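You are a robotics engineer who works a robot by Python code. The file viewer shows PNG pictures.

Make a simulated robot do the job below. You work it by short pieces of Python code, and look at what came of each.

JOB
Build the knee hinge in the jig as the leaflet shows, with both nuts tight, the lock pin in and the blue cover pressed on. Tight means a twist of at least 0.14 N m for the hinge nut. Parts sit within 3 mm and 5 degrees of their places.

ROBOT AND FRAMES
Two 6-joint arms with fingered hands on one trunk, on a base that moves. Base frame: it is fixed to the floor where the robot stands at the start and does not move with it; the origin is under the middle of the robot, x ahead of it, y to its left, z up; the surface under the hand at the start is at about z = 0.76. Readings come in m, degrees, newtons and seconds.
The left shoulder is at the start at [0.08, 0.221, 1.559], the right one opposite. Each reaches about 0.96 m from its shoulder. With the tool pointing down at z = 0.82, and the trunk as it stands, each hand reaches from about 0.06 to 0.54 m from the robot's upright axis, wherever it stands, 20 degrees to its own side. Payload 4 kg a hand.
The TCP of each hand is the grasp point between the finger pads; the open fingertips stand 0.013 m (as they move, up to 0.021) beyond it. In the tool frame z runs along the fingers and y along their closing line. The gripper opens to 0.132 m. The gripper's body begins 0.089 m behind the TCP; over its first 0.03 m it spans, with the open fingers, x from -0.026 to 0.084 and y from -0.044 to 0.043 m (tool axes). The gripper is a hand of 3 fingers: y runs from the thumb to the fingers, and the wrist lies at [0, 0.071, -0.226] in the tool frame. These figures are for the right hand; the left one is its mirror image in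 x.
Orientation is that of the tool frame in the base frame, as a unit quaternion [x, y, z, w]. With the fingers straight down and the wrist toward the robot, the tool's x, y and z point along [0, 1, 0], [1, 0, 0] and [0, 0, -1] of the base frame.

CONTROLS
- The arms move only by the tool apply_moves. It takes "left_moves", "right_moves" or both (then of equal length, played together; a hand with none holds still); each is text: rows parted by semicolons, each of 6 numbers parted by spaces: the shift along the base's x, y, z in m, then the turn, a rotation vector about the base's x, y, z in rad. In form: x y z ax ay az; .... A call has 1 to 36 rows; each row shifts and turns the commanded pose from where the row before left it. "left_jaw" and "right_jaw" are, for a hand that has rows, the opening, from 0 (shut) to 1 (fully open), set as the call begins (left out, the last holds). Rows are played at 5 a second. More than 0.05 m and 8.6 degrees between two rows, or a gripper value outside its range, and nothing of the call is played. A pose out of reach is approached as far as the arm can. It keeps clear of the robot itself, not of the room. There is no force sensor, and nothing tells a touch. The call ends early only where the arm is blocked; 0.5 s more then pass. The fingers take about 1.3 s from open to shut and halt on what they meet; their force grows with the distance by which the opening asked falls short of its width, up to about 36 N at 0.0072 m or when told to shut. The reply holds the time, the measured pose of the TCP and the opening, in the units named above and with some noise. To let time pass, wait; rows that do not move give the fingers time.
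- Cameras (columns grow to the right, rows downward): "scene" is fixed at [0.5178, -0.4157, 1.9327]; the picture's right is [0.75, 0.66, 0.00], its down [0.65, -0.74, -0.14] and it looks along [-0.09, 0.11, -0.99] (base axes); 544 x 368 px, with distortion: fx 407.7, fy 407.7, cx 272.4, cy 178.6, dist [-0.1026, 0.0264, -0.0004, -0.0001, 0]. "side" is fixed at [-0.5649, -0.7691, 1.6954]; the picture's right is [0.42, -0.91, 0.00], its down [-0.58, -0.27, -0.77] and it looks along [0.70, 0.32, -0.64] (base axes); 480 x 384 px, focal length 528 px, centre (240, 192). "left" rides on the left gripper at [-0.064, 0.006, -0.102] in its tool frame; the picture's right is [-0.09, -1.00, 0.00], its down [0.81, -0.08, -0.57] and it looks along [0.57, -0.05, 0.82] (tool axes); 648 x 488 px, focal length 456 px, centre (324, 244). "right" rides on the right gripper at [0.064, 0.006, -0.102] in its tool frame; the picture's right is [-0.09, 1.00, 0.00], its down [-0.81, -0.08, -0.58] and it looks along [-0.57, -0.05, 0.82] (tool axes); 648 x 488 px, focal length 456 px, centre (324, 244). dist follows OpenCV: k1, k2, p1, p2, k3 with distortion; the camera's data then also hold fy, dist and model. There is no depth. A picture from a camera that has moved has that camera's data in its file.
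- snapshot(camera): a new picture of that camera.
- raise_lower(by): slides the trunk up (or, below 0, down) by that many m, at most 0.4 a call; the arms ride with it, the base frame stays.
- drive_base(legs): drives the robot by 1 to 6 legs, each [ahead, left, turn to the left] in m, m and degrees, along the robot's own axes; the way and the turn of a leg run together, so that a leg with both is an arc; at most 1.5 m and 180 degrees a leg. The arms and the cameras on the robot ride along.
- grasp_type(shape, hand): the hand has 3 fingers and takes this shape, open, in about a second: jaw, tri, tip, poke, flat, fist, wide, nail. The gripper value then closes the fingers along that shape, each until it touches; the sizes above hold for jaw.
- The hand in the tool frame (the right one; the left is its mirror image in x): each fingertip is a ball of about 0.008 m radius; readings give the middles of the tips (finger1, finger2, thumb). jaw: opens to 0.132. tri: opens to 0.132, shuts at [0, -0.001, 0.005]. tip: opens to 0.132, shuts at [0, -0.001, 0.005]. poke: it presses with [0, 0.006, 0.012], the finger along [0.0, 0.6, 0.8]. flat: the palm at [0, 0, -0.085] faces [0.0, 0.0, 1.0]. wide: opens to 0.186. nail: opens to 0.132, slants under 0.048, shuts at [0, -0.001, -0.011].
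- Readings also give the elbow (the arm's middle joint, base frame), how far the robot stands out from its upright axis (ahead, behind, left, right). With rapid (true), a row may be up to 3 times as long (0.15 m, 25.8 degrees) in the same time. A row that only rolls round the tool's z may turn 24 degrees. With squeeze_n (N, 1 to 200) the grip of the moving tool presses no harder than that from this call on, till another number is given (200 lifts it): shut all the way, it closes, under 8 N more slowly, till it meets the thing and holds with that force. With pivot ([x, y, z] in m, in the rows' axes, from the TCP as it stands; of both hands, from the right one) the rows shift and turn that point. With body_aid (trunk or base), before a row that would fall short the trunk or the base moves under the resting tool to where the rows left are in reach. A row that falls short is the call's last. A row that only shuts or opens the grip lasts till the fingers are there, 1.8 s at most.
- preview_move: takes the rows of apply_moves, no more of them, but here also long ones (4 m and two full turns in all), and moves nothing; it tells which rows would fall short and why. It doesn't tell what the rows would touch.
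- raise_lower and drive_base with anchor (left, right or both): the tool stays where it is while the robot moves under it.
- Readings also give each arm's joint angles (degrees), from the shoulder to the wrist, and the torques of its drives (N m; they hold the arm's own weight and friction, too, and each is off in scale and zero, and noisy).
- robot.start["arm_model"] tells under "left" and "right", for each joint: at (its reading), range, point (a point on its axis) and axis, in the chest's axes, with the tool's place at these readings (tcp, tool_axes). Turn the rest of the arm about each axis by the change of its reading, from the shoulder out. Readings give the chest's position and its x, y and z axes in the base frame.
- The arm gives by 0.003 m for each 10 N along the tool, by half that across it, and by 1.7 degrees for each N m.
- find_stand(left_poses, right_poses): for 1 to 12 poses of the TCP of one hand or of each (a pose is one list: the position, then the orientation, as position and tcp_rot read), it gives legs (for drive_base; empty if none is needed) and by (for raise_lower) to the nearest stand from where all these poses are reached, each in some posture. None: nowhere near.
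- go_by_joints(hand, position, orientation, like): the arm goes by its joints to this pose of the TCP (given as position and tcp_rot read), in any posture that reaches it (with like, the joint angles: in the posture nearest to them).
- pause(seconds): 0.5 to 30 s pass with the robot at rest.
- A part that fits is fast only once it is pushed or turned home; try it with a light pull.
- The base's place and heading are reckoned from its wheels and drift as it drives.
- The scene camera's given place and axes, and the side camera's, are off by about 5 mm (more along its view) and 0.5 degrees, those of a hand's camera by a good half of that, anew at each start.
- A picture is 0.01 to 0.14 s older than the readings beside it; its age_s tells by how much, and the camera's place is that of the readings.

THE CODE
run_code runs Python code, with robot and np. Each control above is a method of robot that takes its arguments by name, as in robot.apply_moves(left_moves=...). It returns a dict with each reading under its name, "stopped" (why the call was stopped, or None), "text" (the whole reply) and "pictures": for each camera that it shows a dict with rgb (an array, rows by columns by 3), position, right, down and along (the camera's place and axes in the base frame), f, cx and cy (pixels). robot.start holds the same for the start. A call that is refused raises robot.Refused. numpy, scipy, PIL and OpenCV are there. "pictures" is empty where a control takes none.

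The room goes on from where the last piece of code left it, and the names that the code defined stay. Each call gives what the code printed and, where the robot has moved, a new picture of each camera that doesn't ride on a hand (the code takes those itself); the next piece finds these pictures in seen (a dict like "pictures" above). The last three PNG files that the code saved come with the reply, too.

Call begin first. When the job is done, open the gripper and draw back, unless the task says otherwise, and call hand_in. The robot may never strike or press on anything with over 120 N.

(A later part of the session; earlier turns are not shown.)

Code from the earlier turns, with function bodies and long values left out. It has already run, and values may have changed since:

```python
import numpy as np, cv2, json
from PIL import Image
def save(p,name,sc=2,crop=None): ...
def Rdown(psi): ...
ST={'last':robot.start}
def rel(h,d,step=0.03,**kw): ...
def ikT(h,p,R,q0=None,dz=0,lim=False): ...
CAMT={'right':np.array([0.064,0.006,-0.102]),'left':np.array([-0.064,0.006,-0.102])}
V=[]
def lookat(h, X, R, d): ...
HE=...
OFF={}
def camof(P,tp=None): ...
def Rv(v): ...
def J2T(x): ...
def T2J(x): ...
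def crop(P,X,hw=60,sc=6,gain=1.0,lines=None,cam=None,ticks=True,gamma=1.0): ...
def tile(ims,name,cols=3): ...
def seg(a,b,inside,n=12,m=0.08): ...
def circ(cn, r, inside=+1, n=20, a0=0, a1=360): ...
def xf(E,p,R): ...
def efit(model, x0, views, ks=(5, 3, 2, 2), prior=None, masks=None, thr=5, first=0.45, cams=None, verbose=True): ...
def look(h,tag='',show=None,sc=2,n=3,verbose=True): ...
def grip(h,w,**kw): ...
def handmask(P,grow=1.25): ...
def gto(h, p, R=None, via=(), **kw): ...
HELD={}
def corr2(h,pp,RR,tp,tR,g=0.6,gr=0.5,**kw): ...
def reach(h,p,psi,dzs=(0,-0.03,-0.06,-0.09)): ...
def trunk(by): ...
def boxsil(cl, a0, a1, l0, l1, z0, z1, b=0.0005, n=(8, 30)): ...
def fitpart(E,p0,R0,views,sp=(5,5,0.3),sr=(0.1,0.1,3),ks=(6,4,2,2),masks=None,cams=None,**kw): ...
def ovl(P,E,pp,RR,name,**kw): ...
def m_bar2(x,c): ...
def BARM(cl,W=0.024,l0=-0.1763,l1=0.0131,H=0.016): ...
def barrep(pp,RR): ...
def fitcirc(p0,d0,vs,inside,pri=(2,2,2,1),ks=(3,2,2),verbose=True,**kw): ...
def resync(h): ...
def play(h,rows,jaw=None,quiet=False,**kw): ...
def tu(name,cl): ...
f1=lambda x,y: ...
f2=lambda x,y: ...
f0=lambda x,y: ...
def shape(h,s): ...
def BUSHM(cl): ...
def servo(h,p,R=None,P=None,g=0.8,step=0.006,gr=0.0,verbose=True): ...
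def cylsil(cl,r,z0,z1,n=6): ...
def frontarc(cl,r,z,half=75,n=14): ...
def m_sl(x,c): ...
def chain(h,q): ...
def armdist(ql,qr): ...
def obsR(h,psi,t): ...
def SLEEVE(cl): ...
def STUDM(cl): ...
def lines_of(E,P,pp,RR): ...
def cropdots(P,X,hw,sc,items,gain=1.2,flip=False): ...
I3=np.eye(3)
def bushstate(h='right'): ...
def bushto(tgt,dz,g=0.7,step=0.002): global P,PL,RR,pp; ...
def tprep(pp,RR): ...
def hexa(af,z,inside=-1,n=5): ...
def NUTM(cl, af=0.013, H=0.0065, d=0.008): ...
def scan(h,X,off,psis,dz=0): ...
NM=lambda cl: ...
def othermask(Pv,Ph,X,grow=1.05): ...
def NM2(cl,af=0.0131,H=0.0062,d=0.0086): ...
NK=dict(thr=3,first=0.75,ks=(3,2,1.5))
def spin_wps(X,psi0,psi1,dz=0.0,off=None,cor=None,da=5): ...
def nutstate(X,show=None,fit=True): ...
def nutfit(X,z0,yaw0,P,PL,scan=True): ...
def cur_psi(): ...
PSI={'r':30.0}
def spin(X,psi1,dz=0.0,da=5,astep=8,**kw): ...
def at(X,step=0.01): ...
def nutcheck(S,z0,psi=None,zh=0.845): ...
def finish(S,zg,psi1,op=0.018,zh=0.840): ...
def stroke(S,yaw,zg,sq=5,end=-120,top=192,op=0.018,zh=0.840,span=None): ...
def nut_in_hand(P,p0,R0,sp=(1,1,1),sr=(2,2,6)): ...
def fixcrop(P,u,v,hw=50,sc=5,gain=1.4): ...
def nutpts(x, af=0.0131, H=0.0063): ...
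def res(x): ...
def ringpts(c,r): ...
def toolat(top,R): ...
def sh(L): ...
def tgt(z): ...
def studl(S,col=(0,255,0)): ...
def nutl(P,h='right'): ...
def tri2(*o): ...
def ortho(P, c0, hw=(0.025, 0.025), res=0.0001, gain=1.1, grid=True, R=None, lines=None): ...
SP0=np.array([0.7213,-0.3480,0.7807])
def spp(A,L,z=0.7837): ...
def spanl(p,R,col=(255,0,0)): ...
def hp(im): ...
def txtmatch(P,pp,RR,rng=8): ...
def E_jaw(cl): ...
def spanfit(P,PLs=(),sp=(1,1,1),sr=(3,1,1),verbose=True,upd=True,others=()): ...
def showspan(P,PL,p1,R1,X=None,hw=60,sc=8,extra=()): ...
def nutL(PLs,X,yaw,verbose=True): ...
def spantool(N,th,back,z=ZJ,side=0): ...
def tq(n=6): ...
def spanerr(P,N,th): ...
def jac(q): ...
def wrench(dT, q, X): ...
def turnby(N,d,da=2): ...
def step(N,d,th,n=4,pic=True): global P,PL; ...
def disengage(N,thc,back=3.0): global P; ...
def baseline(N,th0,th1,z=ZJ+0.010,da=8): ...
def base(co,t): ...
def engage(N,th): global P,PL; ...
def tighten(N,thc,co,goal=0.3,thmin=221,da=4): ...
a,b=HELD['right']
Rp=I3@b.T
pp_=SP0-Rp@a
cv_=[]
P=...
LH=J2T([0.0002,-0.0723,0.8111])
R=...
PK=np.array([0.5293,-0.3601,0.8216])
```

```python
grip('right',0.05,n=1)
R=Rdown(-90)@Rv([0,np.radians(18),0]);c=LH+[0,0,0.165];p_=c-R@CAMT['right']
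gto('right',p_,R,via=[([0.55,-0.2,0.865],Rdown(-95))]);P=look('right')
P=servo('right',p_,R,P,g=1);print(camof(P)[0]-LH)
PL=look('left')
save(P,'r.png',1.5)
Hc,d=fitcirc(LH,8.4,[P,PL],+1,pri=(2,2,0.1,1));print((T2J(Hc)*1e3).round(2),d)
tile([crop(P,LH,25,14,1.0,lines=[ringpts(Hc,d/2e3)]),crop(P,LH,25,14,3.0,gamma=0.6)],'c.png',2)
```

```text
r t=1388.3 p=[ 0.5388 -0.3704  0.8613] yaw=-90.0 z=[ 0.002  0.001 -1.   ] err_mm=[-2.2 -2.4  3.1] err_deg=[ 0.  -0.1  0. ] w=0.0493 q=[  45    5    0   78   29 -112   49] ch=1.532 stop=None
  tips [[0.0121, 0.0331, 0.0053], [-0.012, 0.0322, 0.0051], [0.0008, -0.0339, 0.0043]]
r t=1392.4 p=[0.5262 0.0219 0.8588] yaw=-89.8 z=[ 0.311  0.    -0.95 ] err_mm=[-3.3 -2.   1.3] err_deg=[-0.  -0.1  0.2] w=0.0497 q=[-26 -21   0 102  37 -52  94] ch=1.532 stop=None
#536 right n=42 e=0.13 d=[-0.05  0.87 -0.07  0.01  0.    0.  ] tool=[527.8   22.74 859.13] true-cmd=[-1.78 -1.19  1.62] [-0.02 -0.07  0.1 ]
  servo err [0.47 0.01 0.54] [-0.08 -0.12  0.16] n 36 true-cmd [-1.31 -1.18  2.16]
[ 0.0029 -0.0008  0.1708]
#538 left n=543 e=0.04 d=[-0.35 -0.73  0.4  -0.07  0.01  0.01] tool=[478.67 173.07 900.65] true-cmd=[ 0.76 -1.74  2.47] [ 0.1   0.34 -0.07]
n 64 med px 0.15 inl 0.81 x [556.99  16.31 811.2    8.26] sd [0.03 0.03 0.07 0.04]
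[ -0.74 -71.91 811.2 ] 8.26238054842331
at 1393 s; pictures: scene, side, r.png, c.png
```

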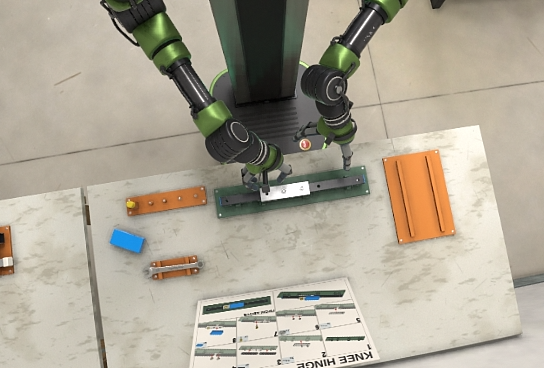

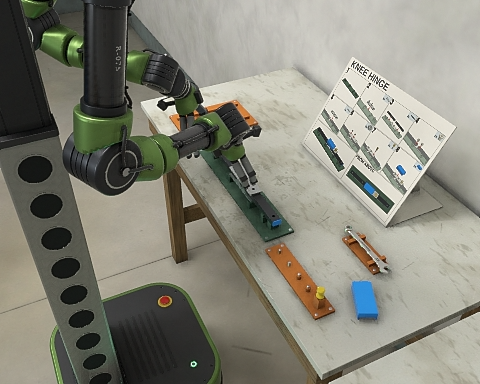

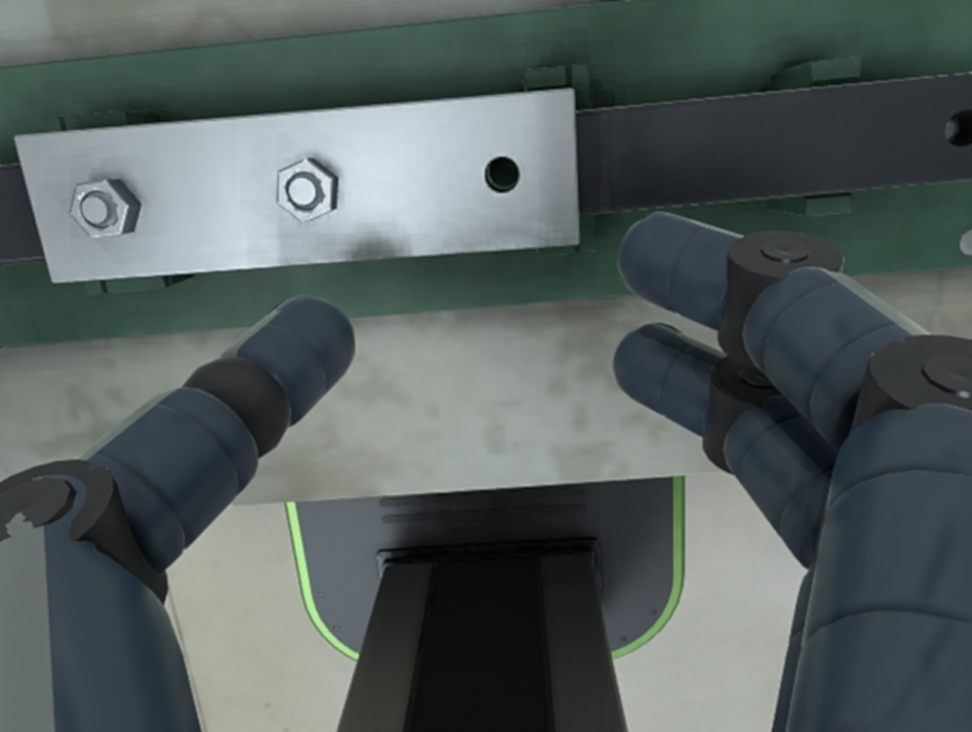

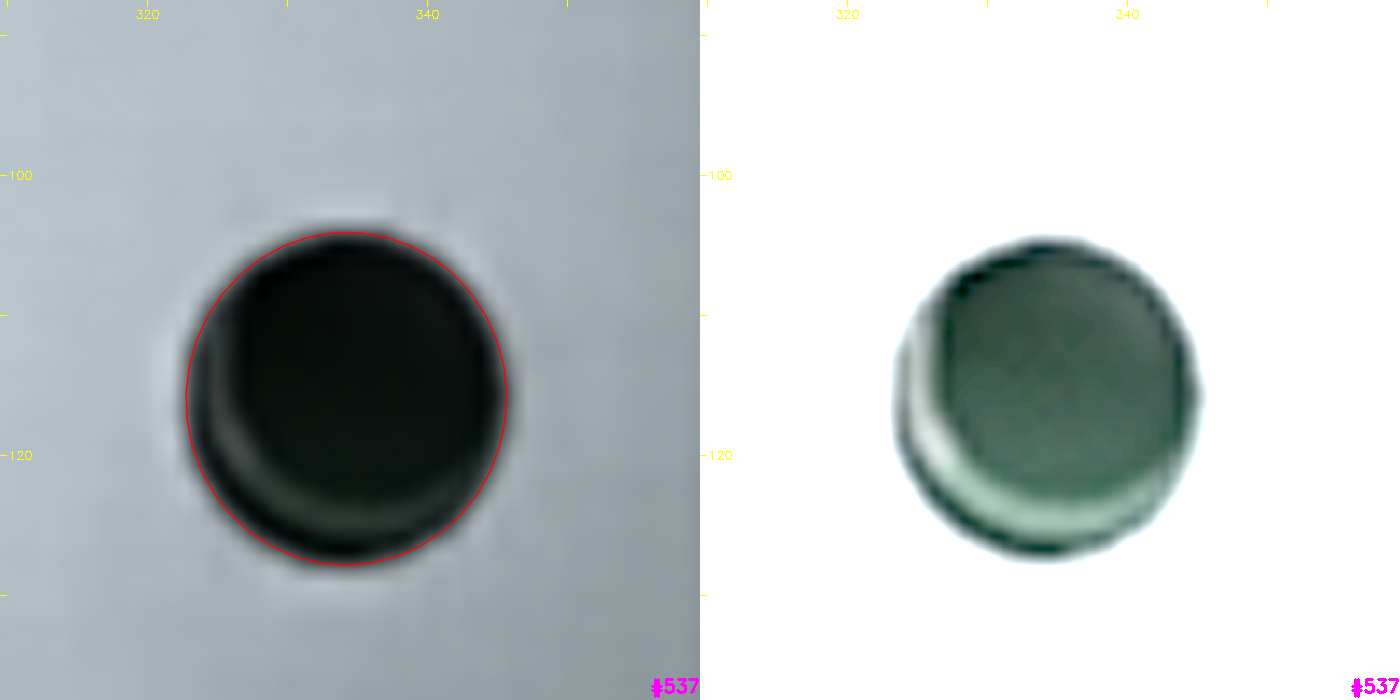

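```python
t_,Rc_=HE['right'];c=Hc+[0,0,0.136];p_=c-R@t_;print(p_)
P=servo('right',p_,R,P,g=1,step=0.01);P=servo('right',p_,R,P,g=1)
P=look('right',n=12);print((camof(P)[0]-Hc)*1e3)
Hc2,d=fitcirc(Hc,8.3,[P],+1,pri=(2,2,0.01,1));print((T2J(Hc2)*1e3).round(2),d)
Ph=P
tile([ortho(P,Hc2,(0.006,0.006),0.00002,gain=g_,grid=False,lines=[ringpts(Hc2,d/2e3)]) for g_ in (1,4,8)],'c.png',3)
save(P,'r.png',1.5)
```

```text
[0.525  0.0234 0.8252]
  servo err [ 0.63 -0.53 -0.02] [-0.05 -0.13  0.16] n 31 true-cmd [-0.68 -1.71  2.13]
  servo err [-1.22  0.2  -0.69] [-0.09 -0.08  0.1 ] n 29 true-cmd [-1.9  -1.51  1.44]
#541 right n=29 e=0.17 d=[-0.39  0.72 -0.35 -0.01  0.01 -0.02] tool=[523.78  23.57 824.58] true-cmd=[-1.89 -1.52  1.47] [-0.09 -0.08  0.1 ]
[ -1.3577   0.4527 135.3878]
n 32 med px 0.1 inl 1.0 x [556.98  16.28 811.2    8.42] sd [0.02 0.02 0.01 0.03]
[ -0.75 -71.95 811.2 ] 8.423646048644938
at 1395 s; pictures: scene, side, c.png, r.png
```

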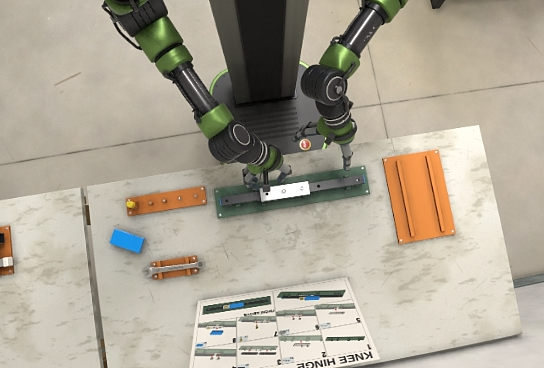

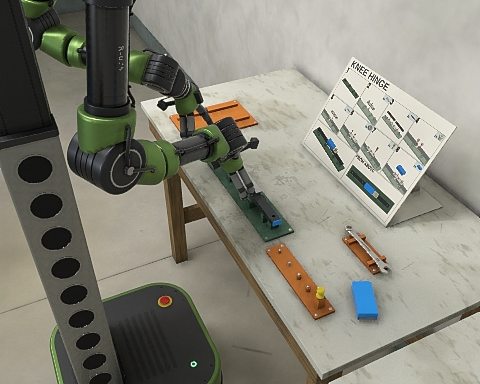

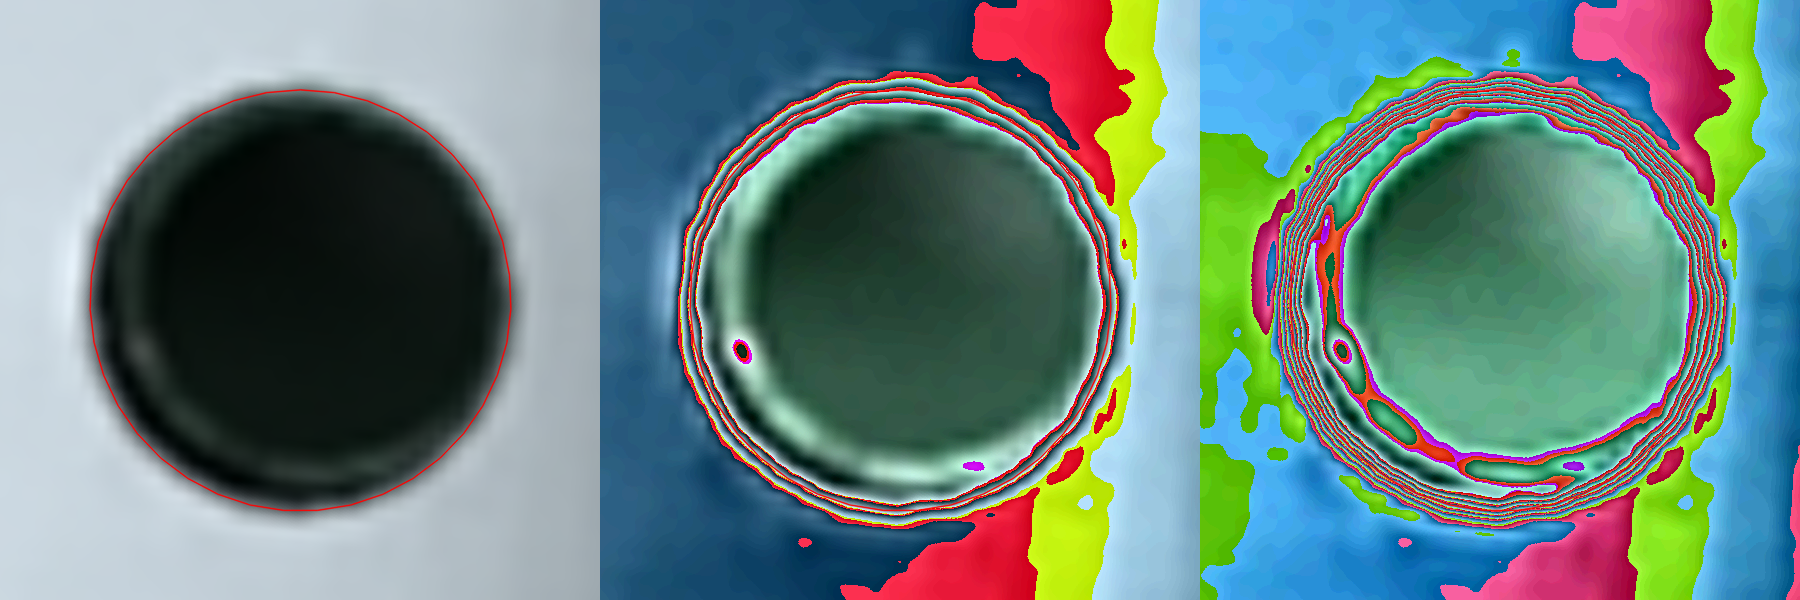

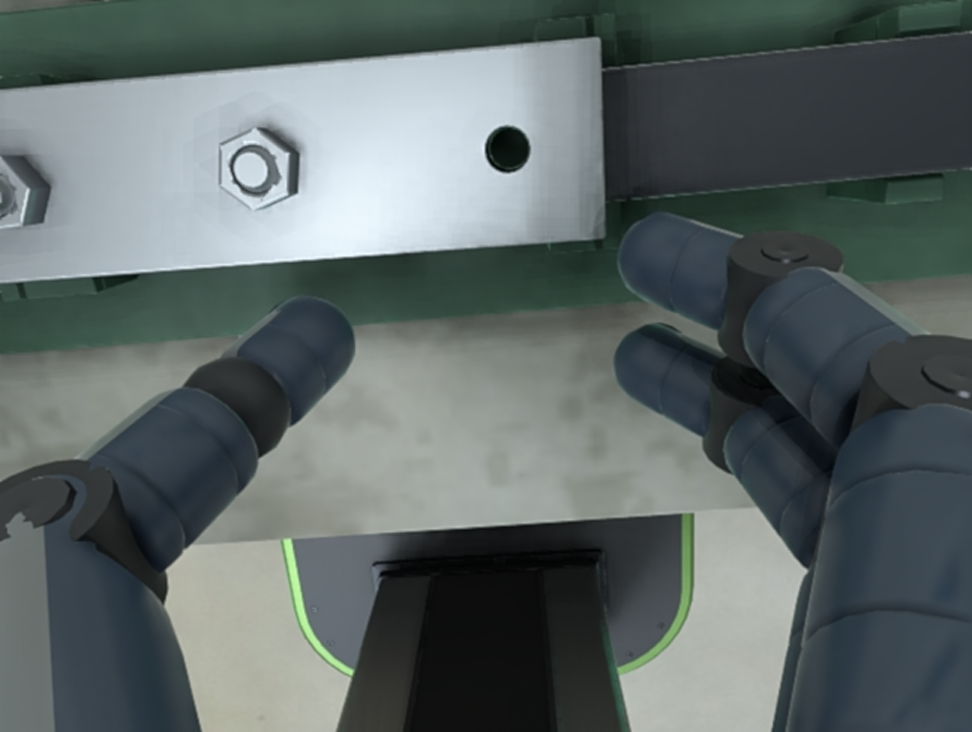

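```python
LH=Hc2.copy()
OFF['right']=np.array([-0.0015,-0.002,0.002])
rel('right',[0,0,0.04],quiet=True)
gto('right',[0.56,-0.335,0.855],Rdown(-150),via=[([0.55,-0.15,0.865],Rdown(-110))],quiet=True);pv=[look('right')]
gto('right',[0.535,-0.375,0.85],Rdown(-150),quiet=True);pv.append(look('right'))
PKc,d=fitcirc(PK,16,pv+[V[534],V[535]],-1,pri=(2,2,2,2));print(PKc,d)
prof=[(0,8),(-2.5,10),(-6,10),(-10,6.8),(-14,6.8),(-20,10),(-23,10)]
def knobl(p,R=I3,prof=None,col=(255,0,0)): return [(p+ringpts([0,0,z/1e3],r/1e3)@R.T,col) for z,r in (prof or globals()['prof'])]
tile([crop(Q,PKc-[0,0,0.012],50,6,1.2,lines=knobl(PKc)) for Q in pv+[V[534]]]+[crop(Q,PKc-[0,0,0.012],50,6,1.2) for Q in pv+[V[534]]],'c.png',3)
```

```text
#542 right n=180 e=0.09 d=[ 0.12 -0.37 -0.19  0.01  0.01  0.04] tool=[ 560.06 -335.26  854.57] true-cmd=[-1.44 -2.26  1.57] [ 0.01 -0.23 -0.  ]
#543 right n=105 e=0.07 d=[ 0.36 -0.26 -0.29 -0.02 -0.06  0.01] tool=[ 534.72 -374.7   849.58] true-cmd=[-1.78 -1.7   1.58] [ 0.07 -0.3   0.12]
n 98 med px 0.29 inl 0.63 x [ 529.87 -360.55  822.63   14.61] sd [0.06 0.05 0.11 0.05]
[ 0.5299 -0.3605  0.8226] 14.605898304042482
at 1400 s; pictures: scene, side, c.png
```

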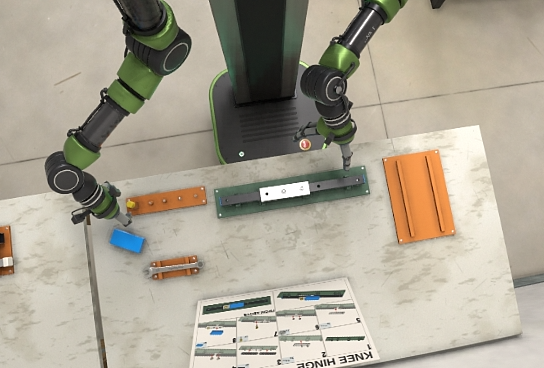

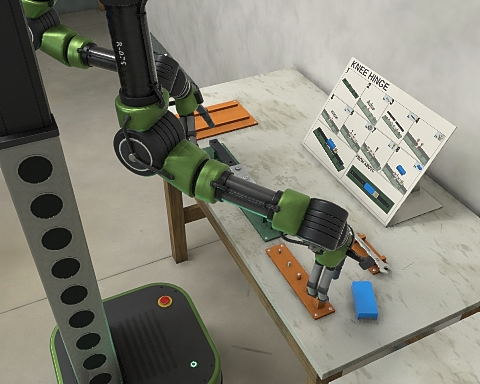

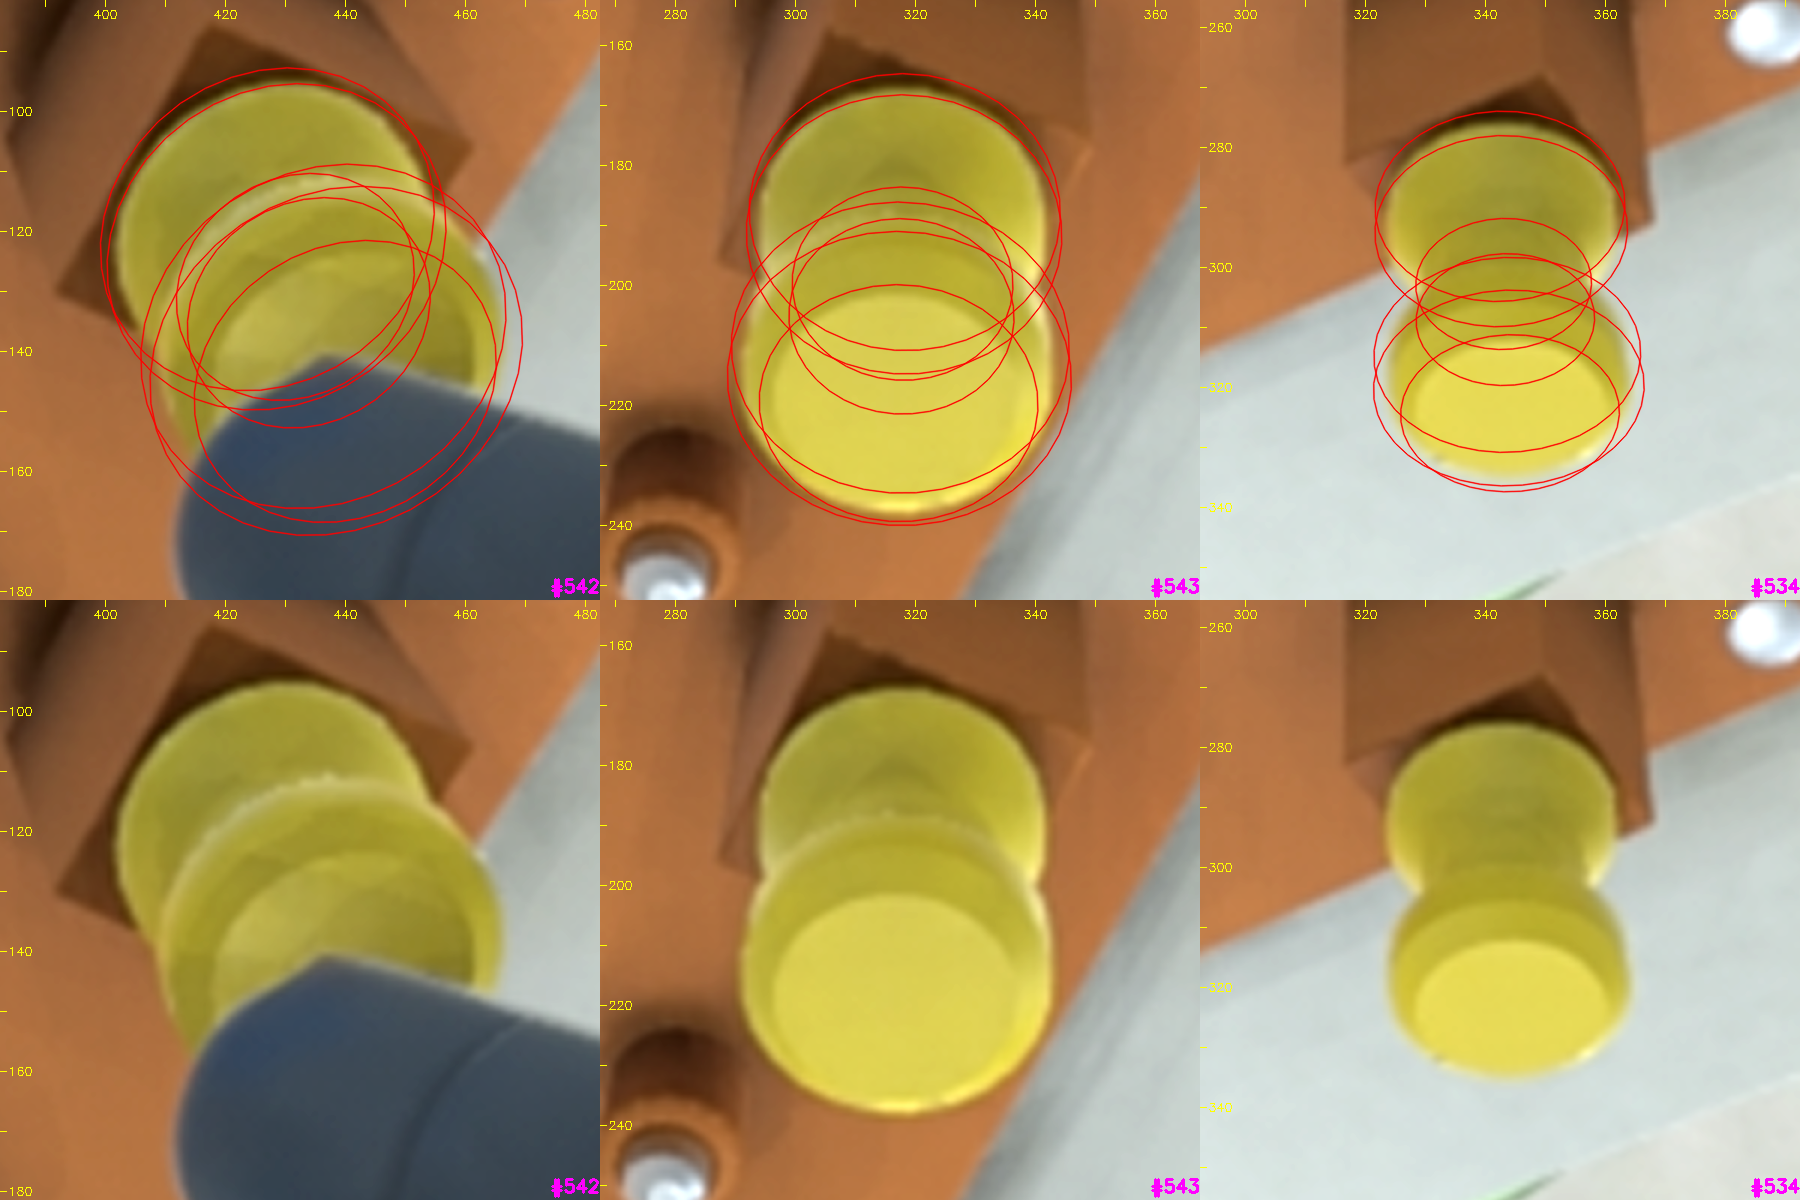

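```python
def knobE(cl,g=(14.3,-3.5,18,-21,18)):
    dt,zb,db,zf,df=np.array(g)/1e3;E=[circ((0,0,0),dt/2,-1,24)];az=np.arctan2(cl[1],cl[0])
    def arc(z,r,angs):
        o=[]
        for a_ in az+np.radians(angs):
            r_=np.array([np.cos(a_),np.sin(a_),0]);o.append(np.r_[r_*r+[0,0,z],-r_[1],r_[0],0,r_])
        return np.array(o)
    E.append(arc(zb,db/2,[-110,-100,-90,90,100,110]));E.append(arc(zf,df/2,np.linspace(-80,80,17)))
    return np.vstack(E)
vs=pv+[V[534],V[535]]
def mod(x,c):
    p=x[:3]/1e3;Rr=Rv(np.radians([x[3],x[4],0]));return xf(knobE(Rr.T@(c-PKc),x[5:]),p,Rr)
x=efit(mod,np.r_[529.7,-360.4,822,0,0,14.3,-3.5,18,-21,18],vs,(3,2,1.5),np.array([2,2,2,2,2,1,.5,1,2,1]),[handmask(Q,1.05) for Q in vs],thr=3,first=0.6)
KG=x[5:].copy();PKc=x[:3]/1e3;RK=Rv(np.radians([x[3],x[4],0]));KE=lambda cl: knobE(cl,KG)
tile([cropdots(Q,PKc-[0,0,0.01],50,5,[(KE,PKc,RK,(255,0,0))]) for Q in vs],'c.png',4)
```

```text
n 161 med px 0.12 inl 0.93 x [ 530.11 -360.72  822.44   -0.1    -0.07   14.     -2.89   18.11  -22.03   18.15] sd [0.04 0.03 0.08 0.13 0.16 0.04 0.27 0.11 0.12 0.07]
at 1400 s; pictures: c.png
```

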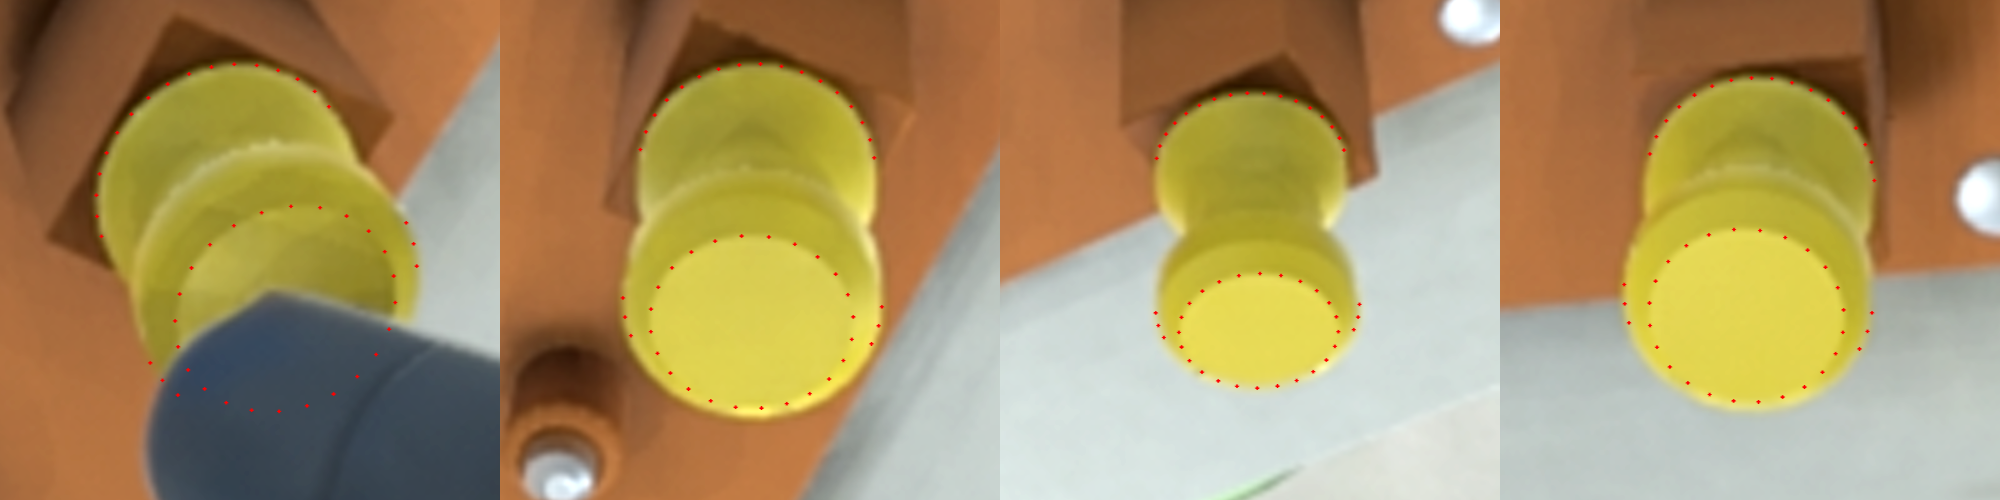

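```python
R=Rdown(-130);POFF=np.array([0,0.003,-0.0045]);tg=PKc-R@POFF
gto('right',tg+[0,0,0.03],R,quiet=True);grip('right',0.032,n=4,squeeze_n=6);P=look('right')
P=servo('right',tg+[0,0,0.016],R,P,gr=1,step=0.006,g=1)
P=servo('right',tg+[0,0,0.003],R,P,step=0.005)
P=servo('right',tg,R,P,step=0.002)
out=[cropdots(P,PKc,80,4,[(KE,PKc,I3,(255,0,0))])]
grip('right',0,n=8,squeeze_n=6);grip('right',0,n=4,squeeze_n=15);P=look('right')
pp,RR=fitpart(KE,PKc,I3,[P],sp=(1,1,.3),sr=(2,2,.01),masks=[handmask(P,1.0)],**NK);p,R=P['tool'];HELD['right']=(R.T@(pp-p),R.T@RR);print(HELD['right'][0])
out+=[cropdots(P,pp,80,4,[(KE,pp,RR,(255,0,0))])]
tile(out,'c.png',2)
```

```text
r t=1403.2 p=[ 0.5322 -0.3589  0.8486] yaw=-130.0 z=[-0.    -0.004 -1.   ] err_mm=[-1.3 -2.5  2.7] err_deg=[-0.2  0.  -0. ] w=0.0317 q=[ 48  -3   0  86  40 -89  79] ch=1.532 stop=None
  tips [[0.0123, 0.0227, 0.0053], [-0.0118, 0.0237, 0.0046], [-0.0003, -0.0248, 0.0042]]
#544 right n=108 e=0.09 d=[-0.18  0.07  0.15 -0.02  0.02 -0.04] tool=[ 531.94 -358.65  847.94] true-cmd=[-1.6  -2.23  2.  ] [-0.1   0.02 -0.13]
  servo err [ 0.78  0.08 -0.39] [-0.05  0.02 -0.08] n 77 true-cmd [-0.82 -2.15  1.61]
  servo err [ 0.28 -0.21  0.36] [-0.09 -0.01 -0.1 ] n 60 true-cmd [-0.69 -2.38  1.97]
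  servo err [-0.39 -0.26 -0.5 ] [-0.06  0.02 -0.08] n 53 true-cmd [-1.14 -2.6   1.47]
r t=1409.2 p=[ 0.531  -0.357   0.8175] yaw=-130.0 z=[-0.    -0.004 -1.   ] err_mm=[-1.8 -0.9  1.5] err_deg=[-0.3  0.  -0.2] w=0.0053 q=[ 48  -2   0  79  40 -85  76] ch=1.532 stop=None
  tips [[0.0118, 0.0106, 0.0051], [-0.0123, 0.0101, 0.0051], [0.0006, -0.0095, 0.0036]]
r t=1410.5 p=[ 0.5309 -0.3571  0.8174] yaw=-130.2 z=[-0.002 -0.006 -1.   ] err_mm=[-1.9 -1.   1.4] err_deg=[-0.4  0.1 -0.3] w=0.0057 q=[ 48  -2   0  79  39 -85  76] ch=1.532 stop=None
  tips [[0.0115, 0.0096, 0.005], [-0.0123, 0.0101, 0.0051], [0.0002, -0.01, 0.0029]]
#548 right n=56 e=0.10 d=[-0.09 -0.69 -0.39  0.01  0.    0.03] tool=[ 531.13 -358.65  817.09] true-cmd=[-1.65 -2.56  1.12] [-0.43  0.14 -0.27]
n 7 med px 0.17 inl 0.86 x [ 0.73 -0.06  0.04  1.96 -0.26  0.  ] sd [0.17 0.14 0.29 0.95 0.38 0.01]
[ 0.0012  0.0019 -0.0054]
at 1411 s; pictures: scene, side, c.png
```

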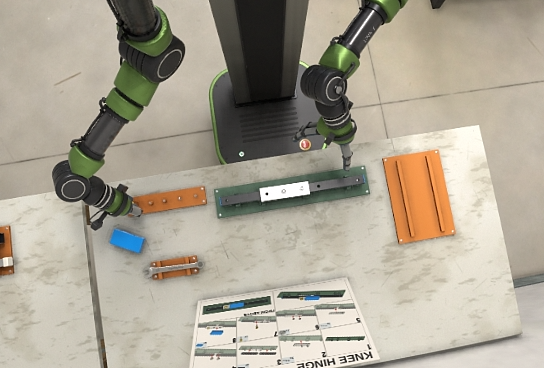

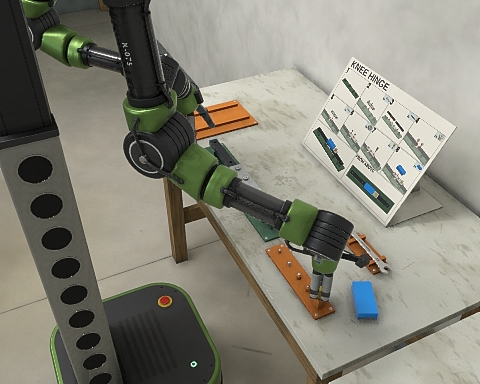

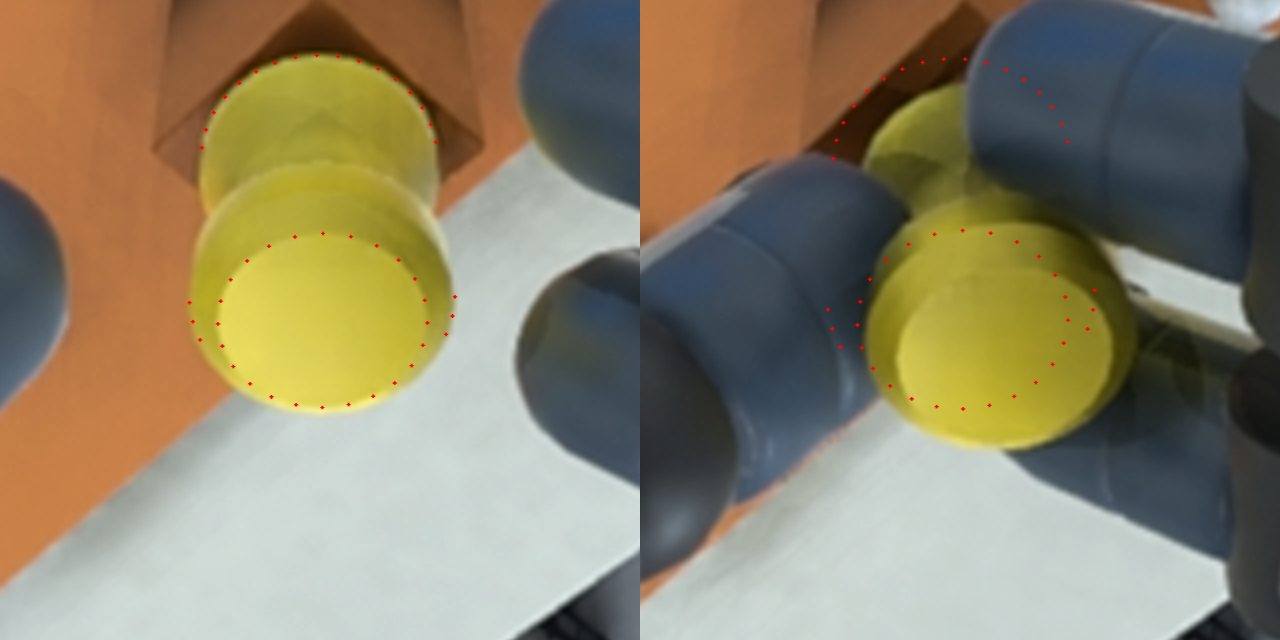

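```python
def pinfit(P,a,b,sp=(1,1,1),sr=(3,3,.01),ks=(5,3,2,1.5),extra=(),verbose=True):
    p,R=P['tool'];pp,RR=fitpart(KE,p+R@a,R@b,[P]+list(extra),sp=sp,sr=sr,masks=[handmask(P,1.0)]+[othermask(Q,P,p+R@a) for Q in extra],thr=3,first=0.6,ks=ks,verbose=verbose)
    a,b=R.T@(pp-p),R.T@RR;print('  pin top in tool',(a*1e3).round(2),'axis in tool',b[:,2].round(3),'axis',RR[:,2].round(3));return pp,RR,a,b
pp,RR,a,b=pinfit(P,np.array([0,0.0048,-0.0082]),P['tool'][1].T@Rv(P['tool'][1]@[np.radians(3),0,0]))
out=[cropdots(P,pp,80,3,[(KE,pp,RR,(255,0,0))])]
for dz in (0.008,0.012,0.02):
    rel('right',[0,0,dz],0.004,quiet=True);P=look('right');pp,RR,a,b=pinfit(P,a,b)
    out+=[cropdots(P,pp,80,3,[(KE,pp,RR,(255,0,0))])]
HELD['right']=(a,b);tile(out,'c.png',4);print(P['tips'])
```

```text
n 10 med px 0.05 inl 0.9 x [ 0.48 -0.06  0.63  0.08 -0.52 -0.  ] sd [0.25 0.28 0.55 0.5  0.35 0.01]
  pin top in tool [ 0.41  4.54 -8.83] axis in tool [-0.004  0.065 -0.998] axis [-0.043 -0.041  0.998]
#549 right n=68 e=0.10 d=[ 0.24 -0.43 -0.34  0.01  0.   -0.04] tool=[ 531.59 -358.87  825.34] true-cmd=[-1.2  -2.79  1.36] [-0.44  0.27 -0.25]
n 11 med px 0.06 inl 0.91 x [ 1.18  0.34 -0.15 -1.58  4.47  0.  ] sd [0.24 0.35 0.67 0.47 0.47 0.01]
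  pin top in tool [ 1.09  3.53 -8.69] axis in tool [ 0.038 -0.006 -0.999] axis [ 0.038 -0.014  0.999]
#550 right n=93 e=0.11 d=[-0.35 -0.9  -0.68 -0.05  0.04 -0.03] tool=[ 531.36 -359.11  836.95] true-cmd=[-1.42 -3.03  0.98] [-0.44  0.21 -0.28]
n 13 med px 0.11 inl 0.77 x [-0.83  0.18 -0.25 -0.72 -2.04  0.  ] sd [0.24 0.39 0.67 0.63 0.41 0.01]
  pin top in tool [ 0.34  3.93 -8.44] axis in tool [ 0.003  0.007 -1.   ] axis [ 0.001 -0.001  1.   ]
#551 right n=135 e=0.07 d=[ 0.63  0.3  -0.16  0.03 -0.02  0.04] tool=[ 532.77 -357.99  857.95] true-cmd=[-0.01 -1.91  1.98] [-0.24  0.02 -0.24]
n 8 med px 0.12 inl 1.0 x [-1.11 -0.36 -0.11 -0.27 -1.91 -0.  ] sd [0.3  0.4  0.72 0.89 0.33 0.01]
  pin top in tool [-0.27  4.92 -8.33] axis in tool [-0.026  0.025 -0.999] axis [-0.036  0.     0.999]
[[ 0.0122  0.0096  0.0053]
 [-0.0127  0.0093  0.0048]
 [ 0.     -0.0073  0.0025]]
at 1414 s; pictures: scene, side, c.png
```

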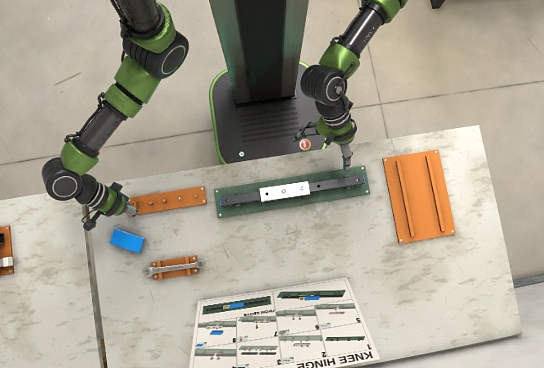

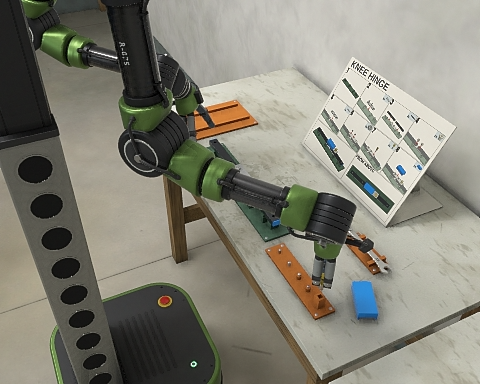

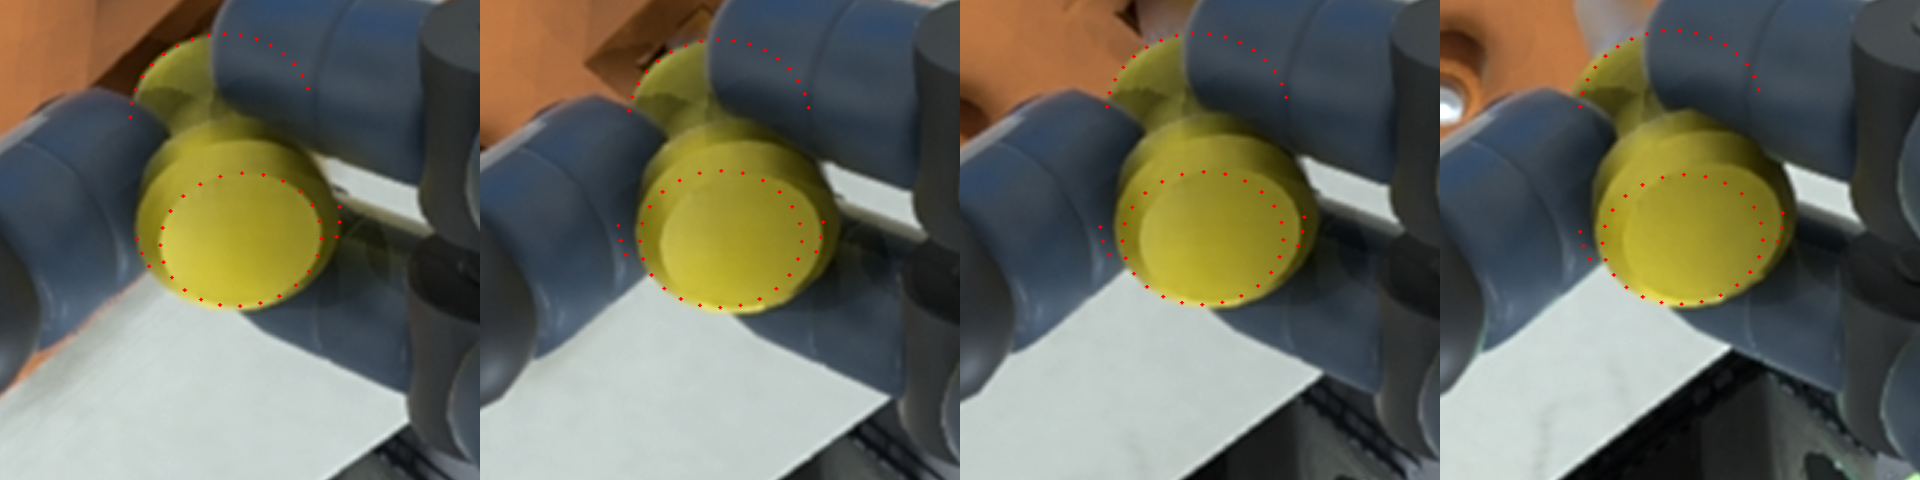

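```python
trunk(0.035)
HP=np.array([LH[0],LH[1],0.877])
gto('right',HP,Rdown(-125),via=[([0.55,-0.2,0.885],Rdown(-125))],step=0.02);PSI['r']=-125
pL,RL=lookat('left',LH+[0,0,0.012],obsR('left',-138,35),0.225)
qL,e=ikT('left',pL,RL);print(pL,qL.round(0),e,armdist(qL,ST['last']['right_joint angles']))
gto('left',pL,RL,quiet=True)
pvs=[]
for psi in (-125,-55):
    gto('right',HP,Rdown(psi),quiet=True);P=look('right');PL=look('left');pvs.append((P,PL))
tile([np.ascontiguousarray(crop(Q,HP-[0,0,0.022],75,6,1.3,ticks=False)[::-1,::-1]) for _,Q in pvs],'c.png',2)
```

```text
trunk 1.5322 1.5674 None
l t=1415.1 p=[0.4782 0.1722 0.9351] yaw=-132.1 z=[ 0.224 -0.204 -0.953] err_mm=[ 0.3 -2.6  1.9] err_deg=[ 0.2  0.3 -0.1] w=0.1318 q=[-44 -30   0 114 -43 -74 -72] ch=1.567 stop=None
r t=1415.1 p=[ 0.5328 -0.3581  0.8914] yaw=-130.2 z=[ 0.002 -0.004 -1.   ] err_mm=[-0.  -2.1  0.4] err_deg=[-0.3 -0.1 -0.3] w=0.0052 q=[ 48  -4   0  88  40 -91  80] ch=1.567 stop=None
r t=1420.2 p=[0.5575 0.0167 0.8781] yaw=-125.0 z=[-0.     0.002 -1.   ] err_mm=[-1.  -1.6  3.1] err_deg=[ 0.1  0.  -0. ] w=0.0045 q=[-22 -13   0  94  28 -50 135] ch=1.567 stop=None
[0.4862 0.0871 0.8539] [-58. -23.   0.  90. -57. -57. -38.] 3.3666479145922835e-08 0.16912906401589523
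#552 right n=101 e=0.07 d=[ 0.7   1.08  0.33  0.04 -0.02 -0.03] tool=[558.34  17.31 877.46] true-cmd=[-0.14 -0.97  2.46] [ 0.15  0.13 -0.08]
#553 left n=62 e=0.06 d=[-1.31 -1.15  0.55 -0.07  0.03 -0.01] tool=[483.8   84.62 854.78] true-cmd=[-0.38 -2.73  2.84] [0.04 0.29 0.04]
#554 right n=74 e=0.10 d=[ 0.03  0.45  0.22  0.01 -0.01 -0.13] tool=[558.21  16.8  876.97] true-cmd=[-0.26 -1.48  1.97] [-0.05  0.   -0.23]
#555 left n=62 e=0.06 d=[-1.17 -1.1   0.48 -0.07  0.03  0.01] tool=[484.1   84.76 854.68] true-cmd=[-0.08 -2.6   2.74] [0.06 0.32 0.07]
at 1424 s; pictures: scene, side, c.png
```

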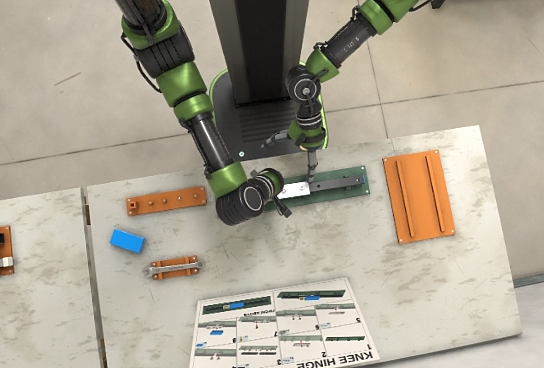

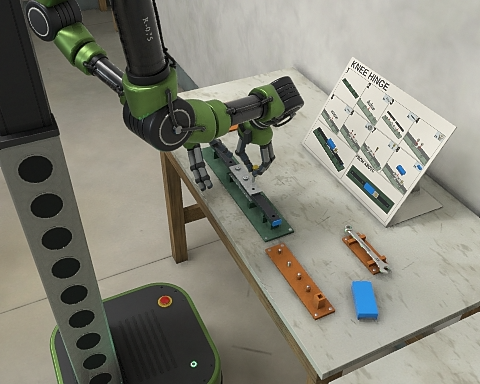

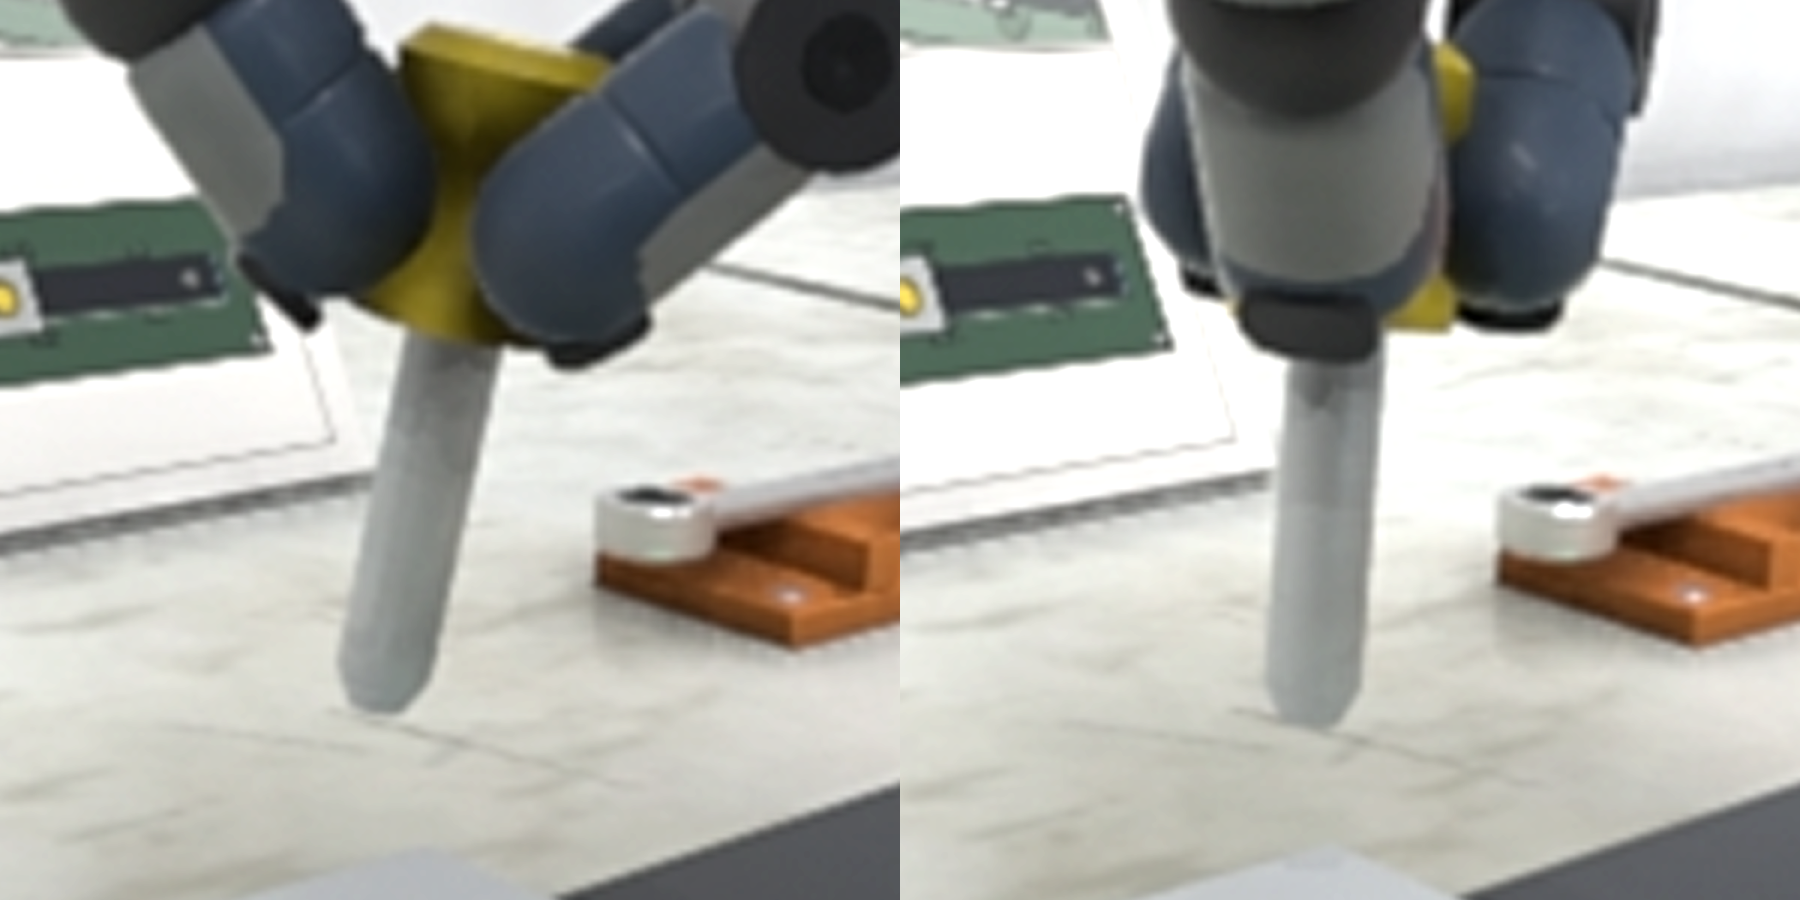

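```python
def shankE(cl,r=0.00395,L=0.0525,z0=-0.027):
    az=np.arctan2(cl[1],cl[0]);E=[]
    for sg in (-1,1):
        r_=np.array([np.cos(az+sg*np.pi/2),np.sin(az+sg*np.pi/2),0]);E.append(seg(r_*r+[0,0,z0],r_*r+[0,0,-L+0.005],-r_,12,0.02))
    for a_ in (-30,0,30):
        r_=np.array([np.cos(az+np.radians(a_)),np.sin(az+np.radians(a_)),0]);E.append(np.r_[r_*0.0022+[0,0,-L],-r_[1],r_[0],0,0,0,1.][None])
    return np.vstack(E)
def topE(cl): return circ((0,0,0),0.007,-1,24)
def pinpose(pairs,a,b,free=False,ks=(8,5,3,2,1.5),sp=(2,2,2),sr=(5,5),verbose=True,z0=-0.027):
    global PINR,PINL
    views=[];own={}
    for Pr,Q in pairs:
        for W in (Pr,Q):
            if W is not None: views.append(W);own[tuple(camof(W)[0])]=(Pr,W is Pr)
    def mod(x,c):
        Pr,isr=own[tuple(c)];p,R=Pr['tool'];pp=p+R@(a+x[:3]/1e3);RR=R@Rv(np.radians([x[3],x[4],0]))@b;cl=(R@b).T@(c-p-R@a)
        return xf(topE(cl) if isr else shankE(cl,PINR+x[5]/1e3,PINL+x[6]/1e3,z0),pp,RR)
    x=efit(mod,np.zeros(7),views,ks,np.r_[sp,sr,[.3,3] if free else [.01,.01]],[np.zeros((488,648),np.uint8)]*len(views),thr=3,first=0.6,verbose=verbose)
    if free: PINR+=x[5]/1e3;PINL+=x[6]/1e3
    return a+x[:3]/1e3,Rv(np.radians([x[3],x[4],0]))@b
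PINR,PINL=0.00395,0.0525
a=np.array([-0.0003,0.0068,-0.0085]);b=Rv([np.radians(10),np.radians(1.5),0])@np.diag([1,-1,-1.])
a,b=pinpose(pvs,a,b,free=True);print(a,b[:,2],PINR,PINL)
a,b=pinpose(pvs,a,b,free=True,ks=(2,1.5));print(a,b[:,2],PINR,PINL)
HELD['right']=(a,b)
def pinshow(P,PL,sc=4):
    p,R=P['tool'];a,b=HELD['right'];pp,RR=p+R@a,R@b
    return [cropdots(P,pp,60,sc,[(topE,pp,RR,(255,0,0))]),cropdots(PL,pp-RR[:,2]*0.035,60,sc,[(lambda cl: shankE(cl,PINR,PINL),pp,RR,(255,0,0))],flip=True)]
tile(pinshow(*pvs[0])+pinshow(*pvs[1]),'c.png',4)
```

```text
n 98 med px 0.1 inl 0.91 x [ 1.1  -1.06 -0.31 -0.93 -2.13 -0.04  1.5 ] sd [0.09 0.02 0.14 0.06 0.14 0.02 0.17]
[ 0.0008  0.0057 -0.0088] [ 0.0106  0.1576 -0.9874] 0.0039131778622094856 0.053996420918723954
n 97 med px 0.1 inl 0.91 x [ 0.   -0.   -0.   -0.01 -0.01  0.   -0.  ] sd [0.09 0.02 0.14 0.06 0.14 0.02 0.17]
[ 0.0008  0.0057 -0.0088] [ 0.0107  0.1575 -0.9875] 0.003913652270623374 0.05399371609001135
at 1424 s; pictures: c.png
```

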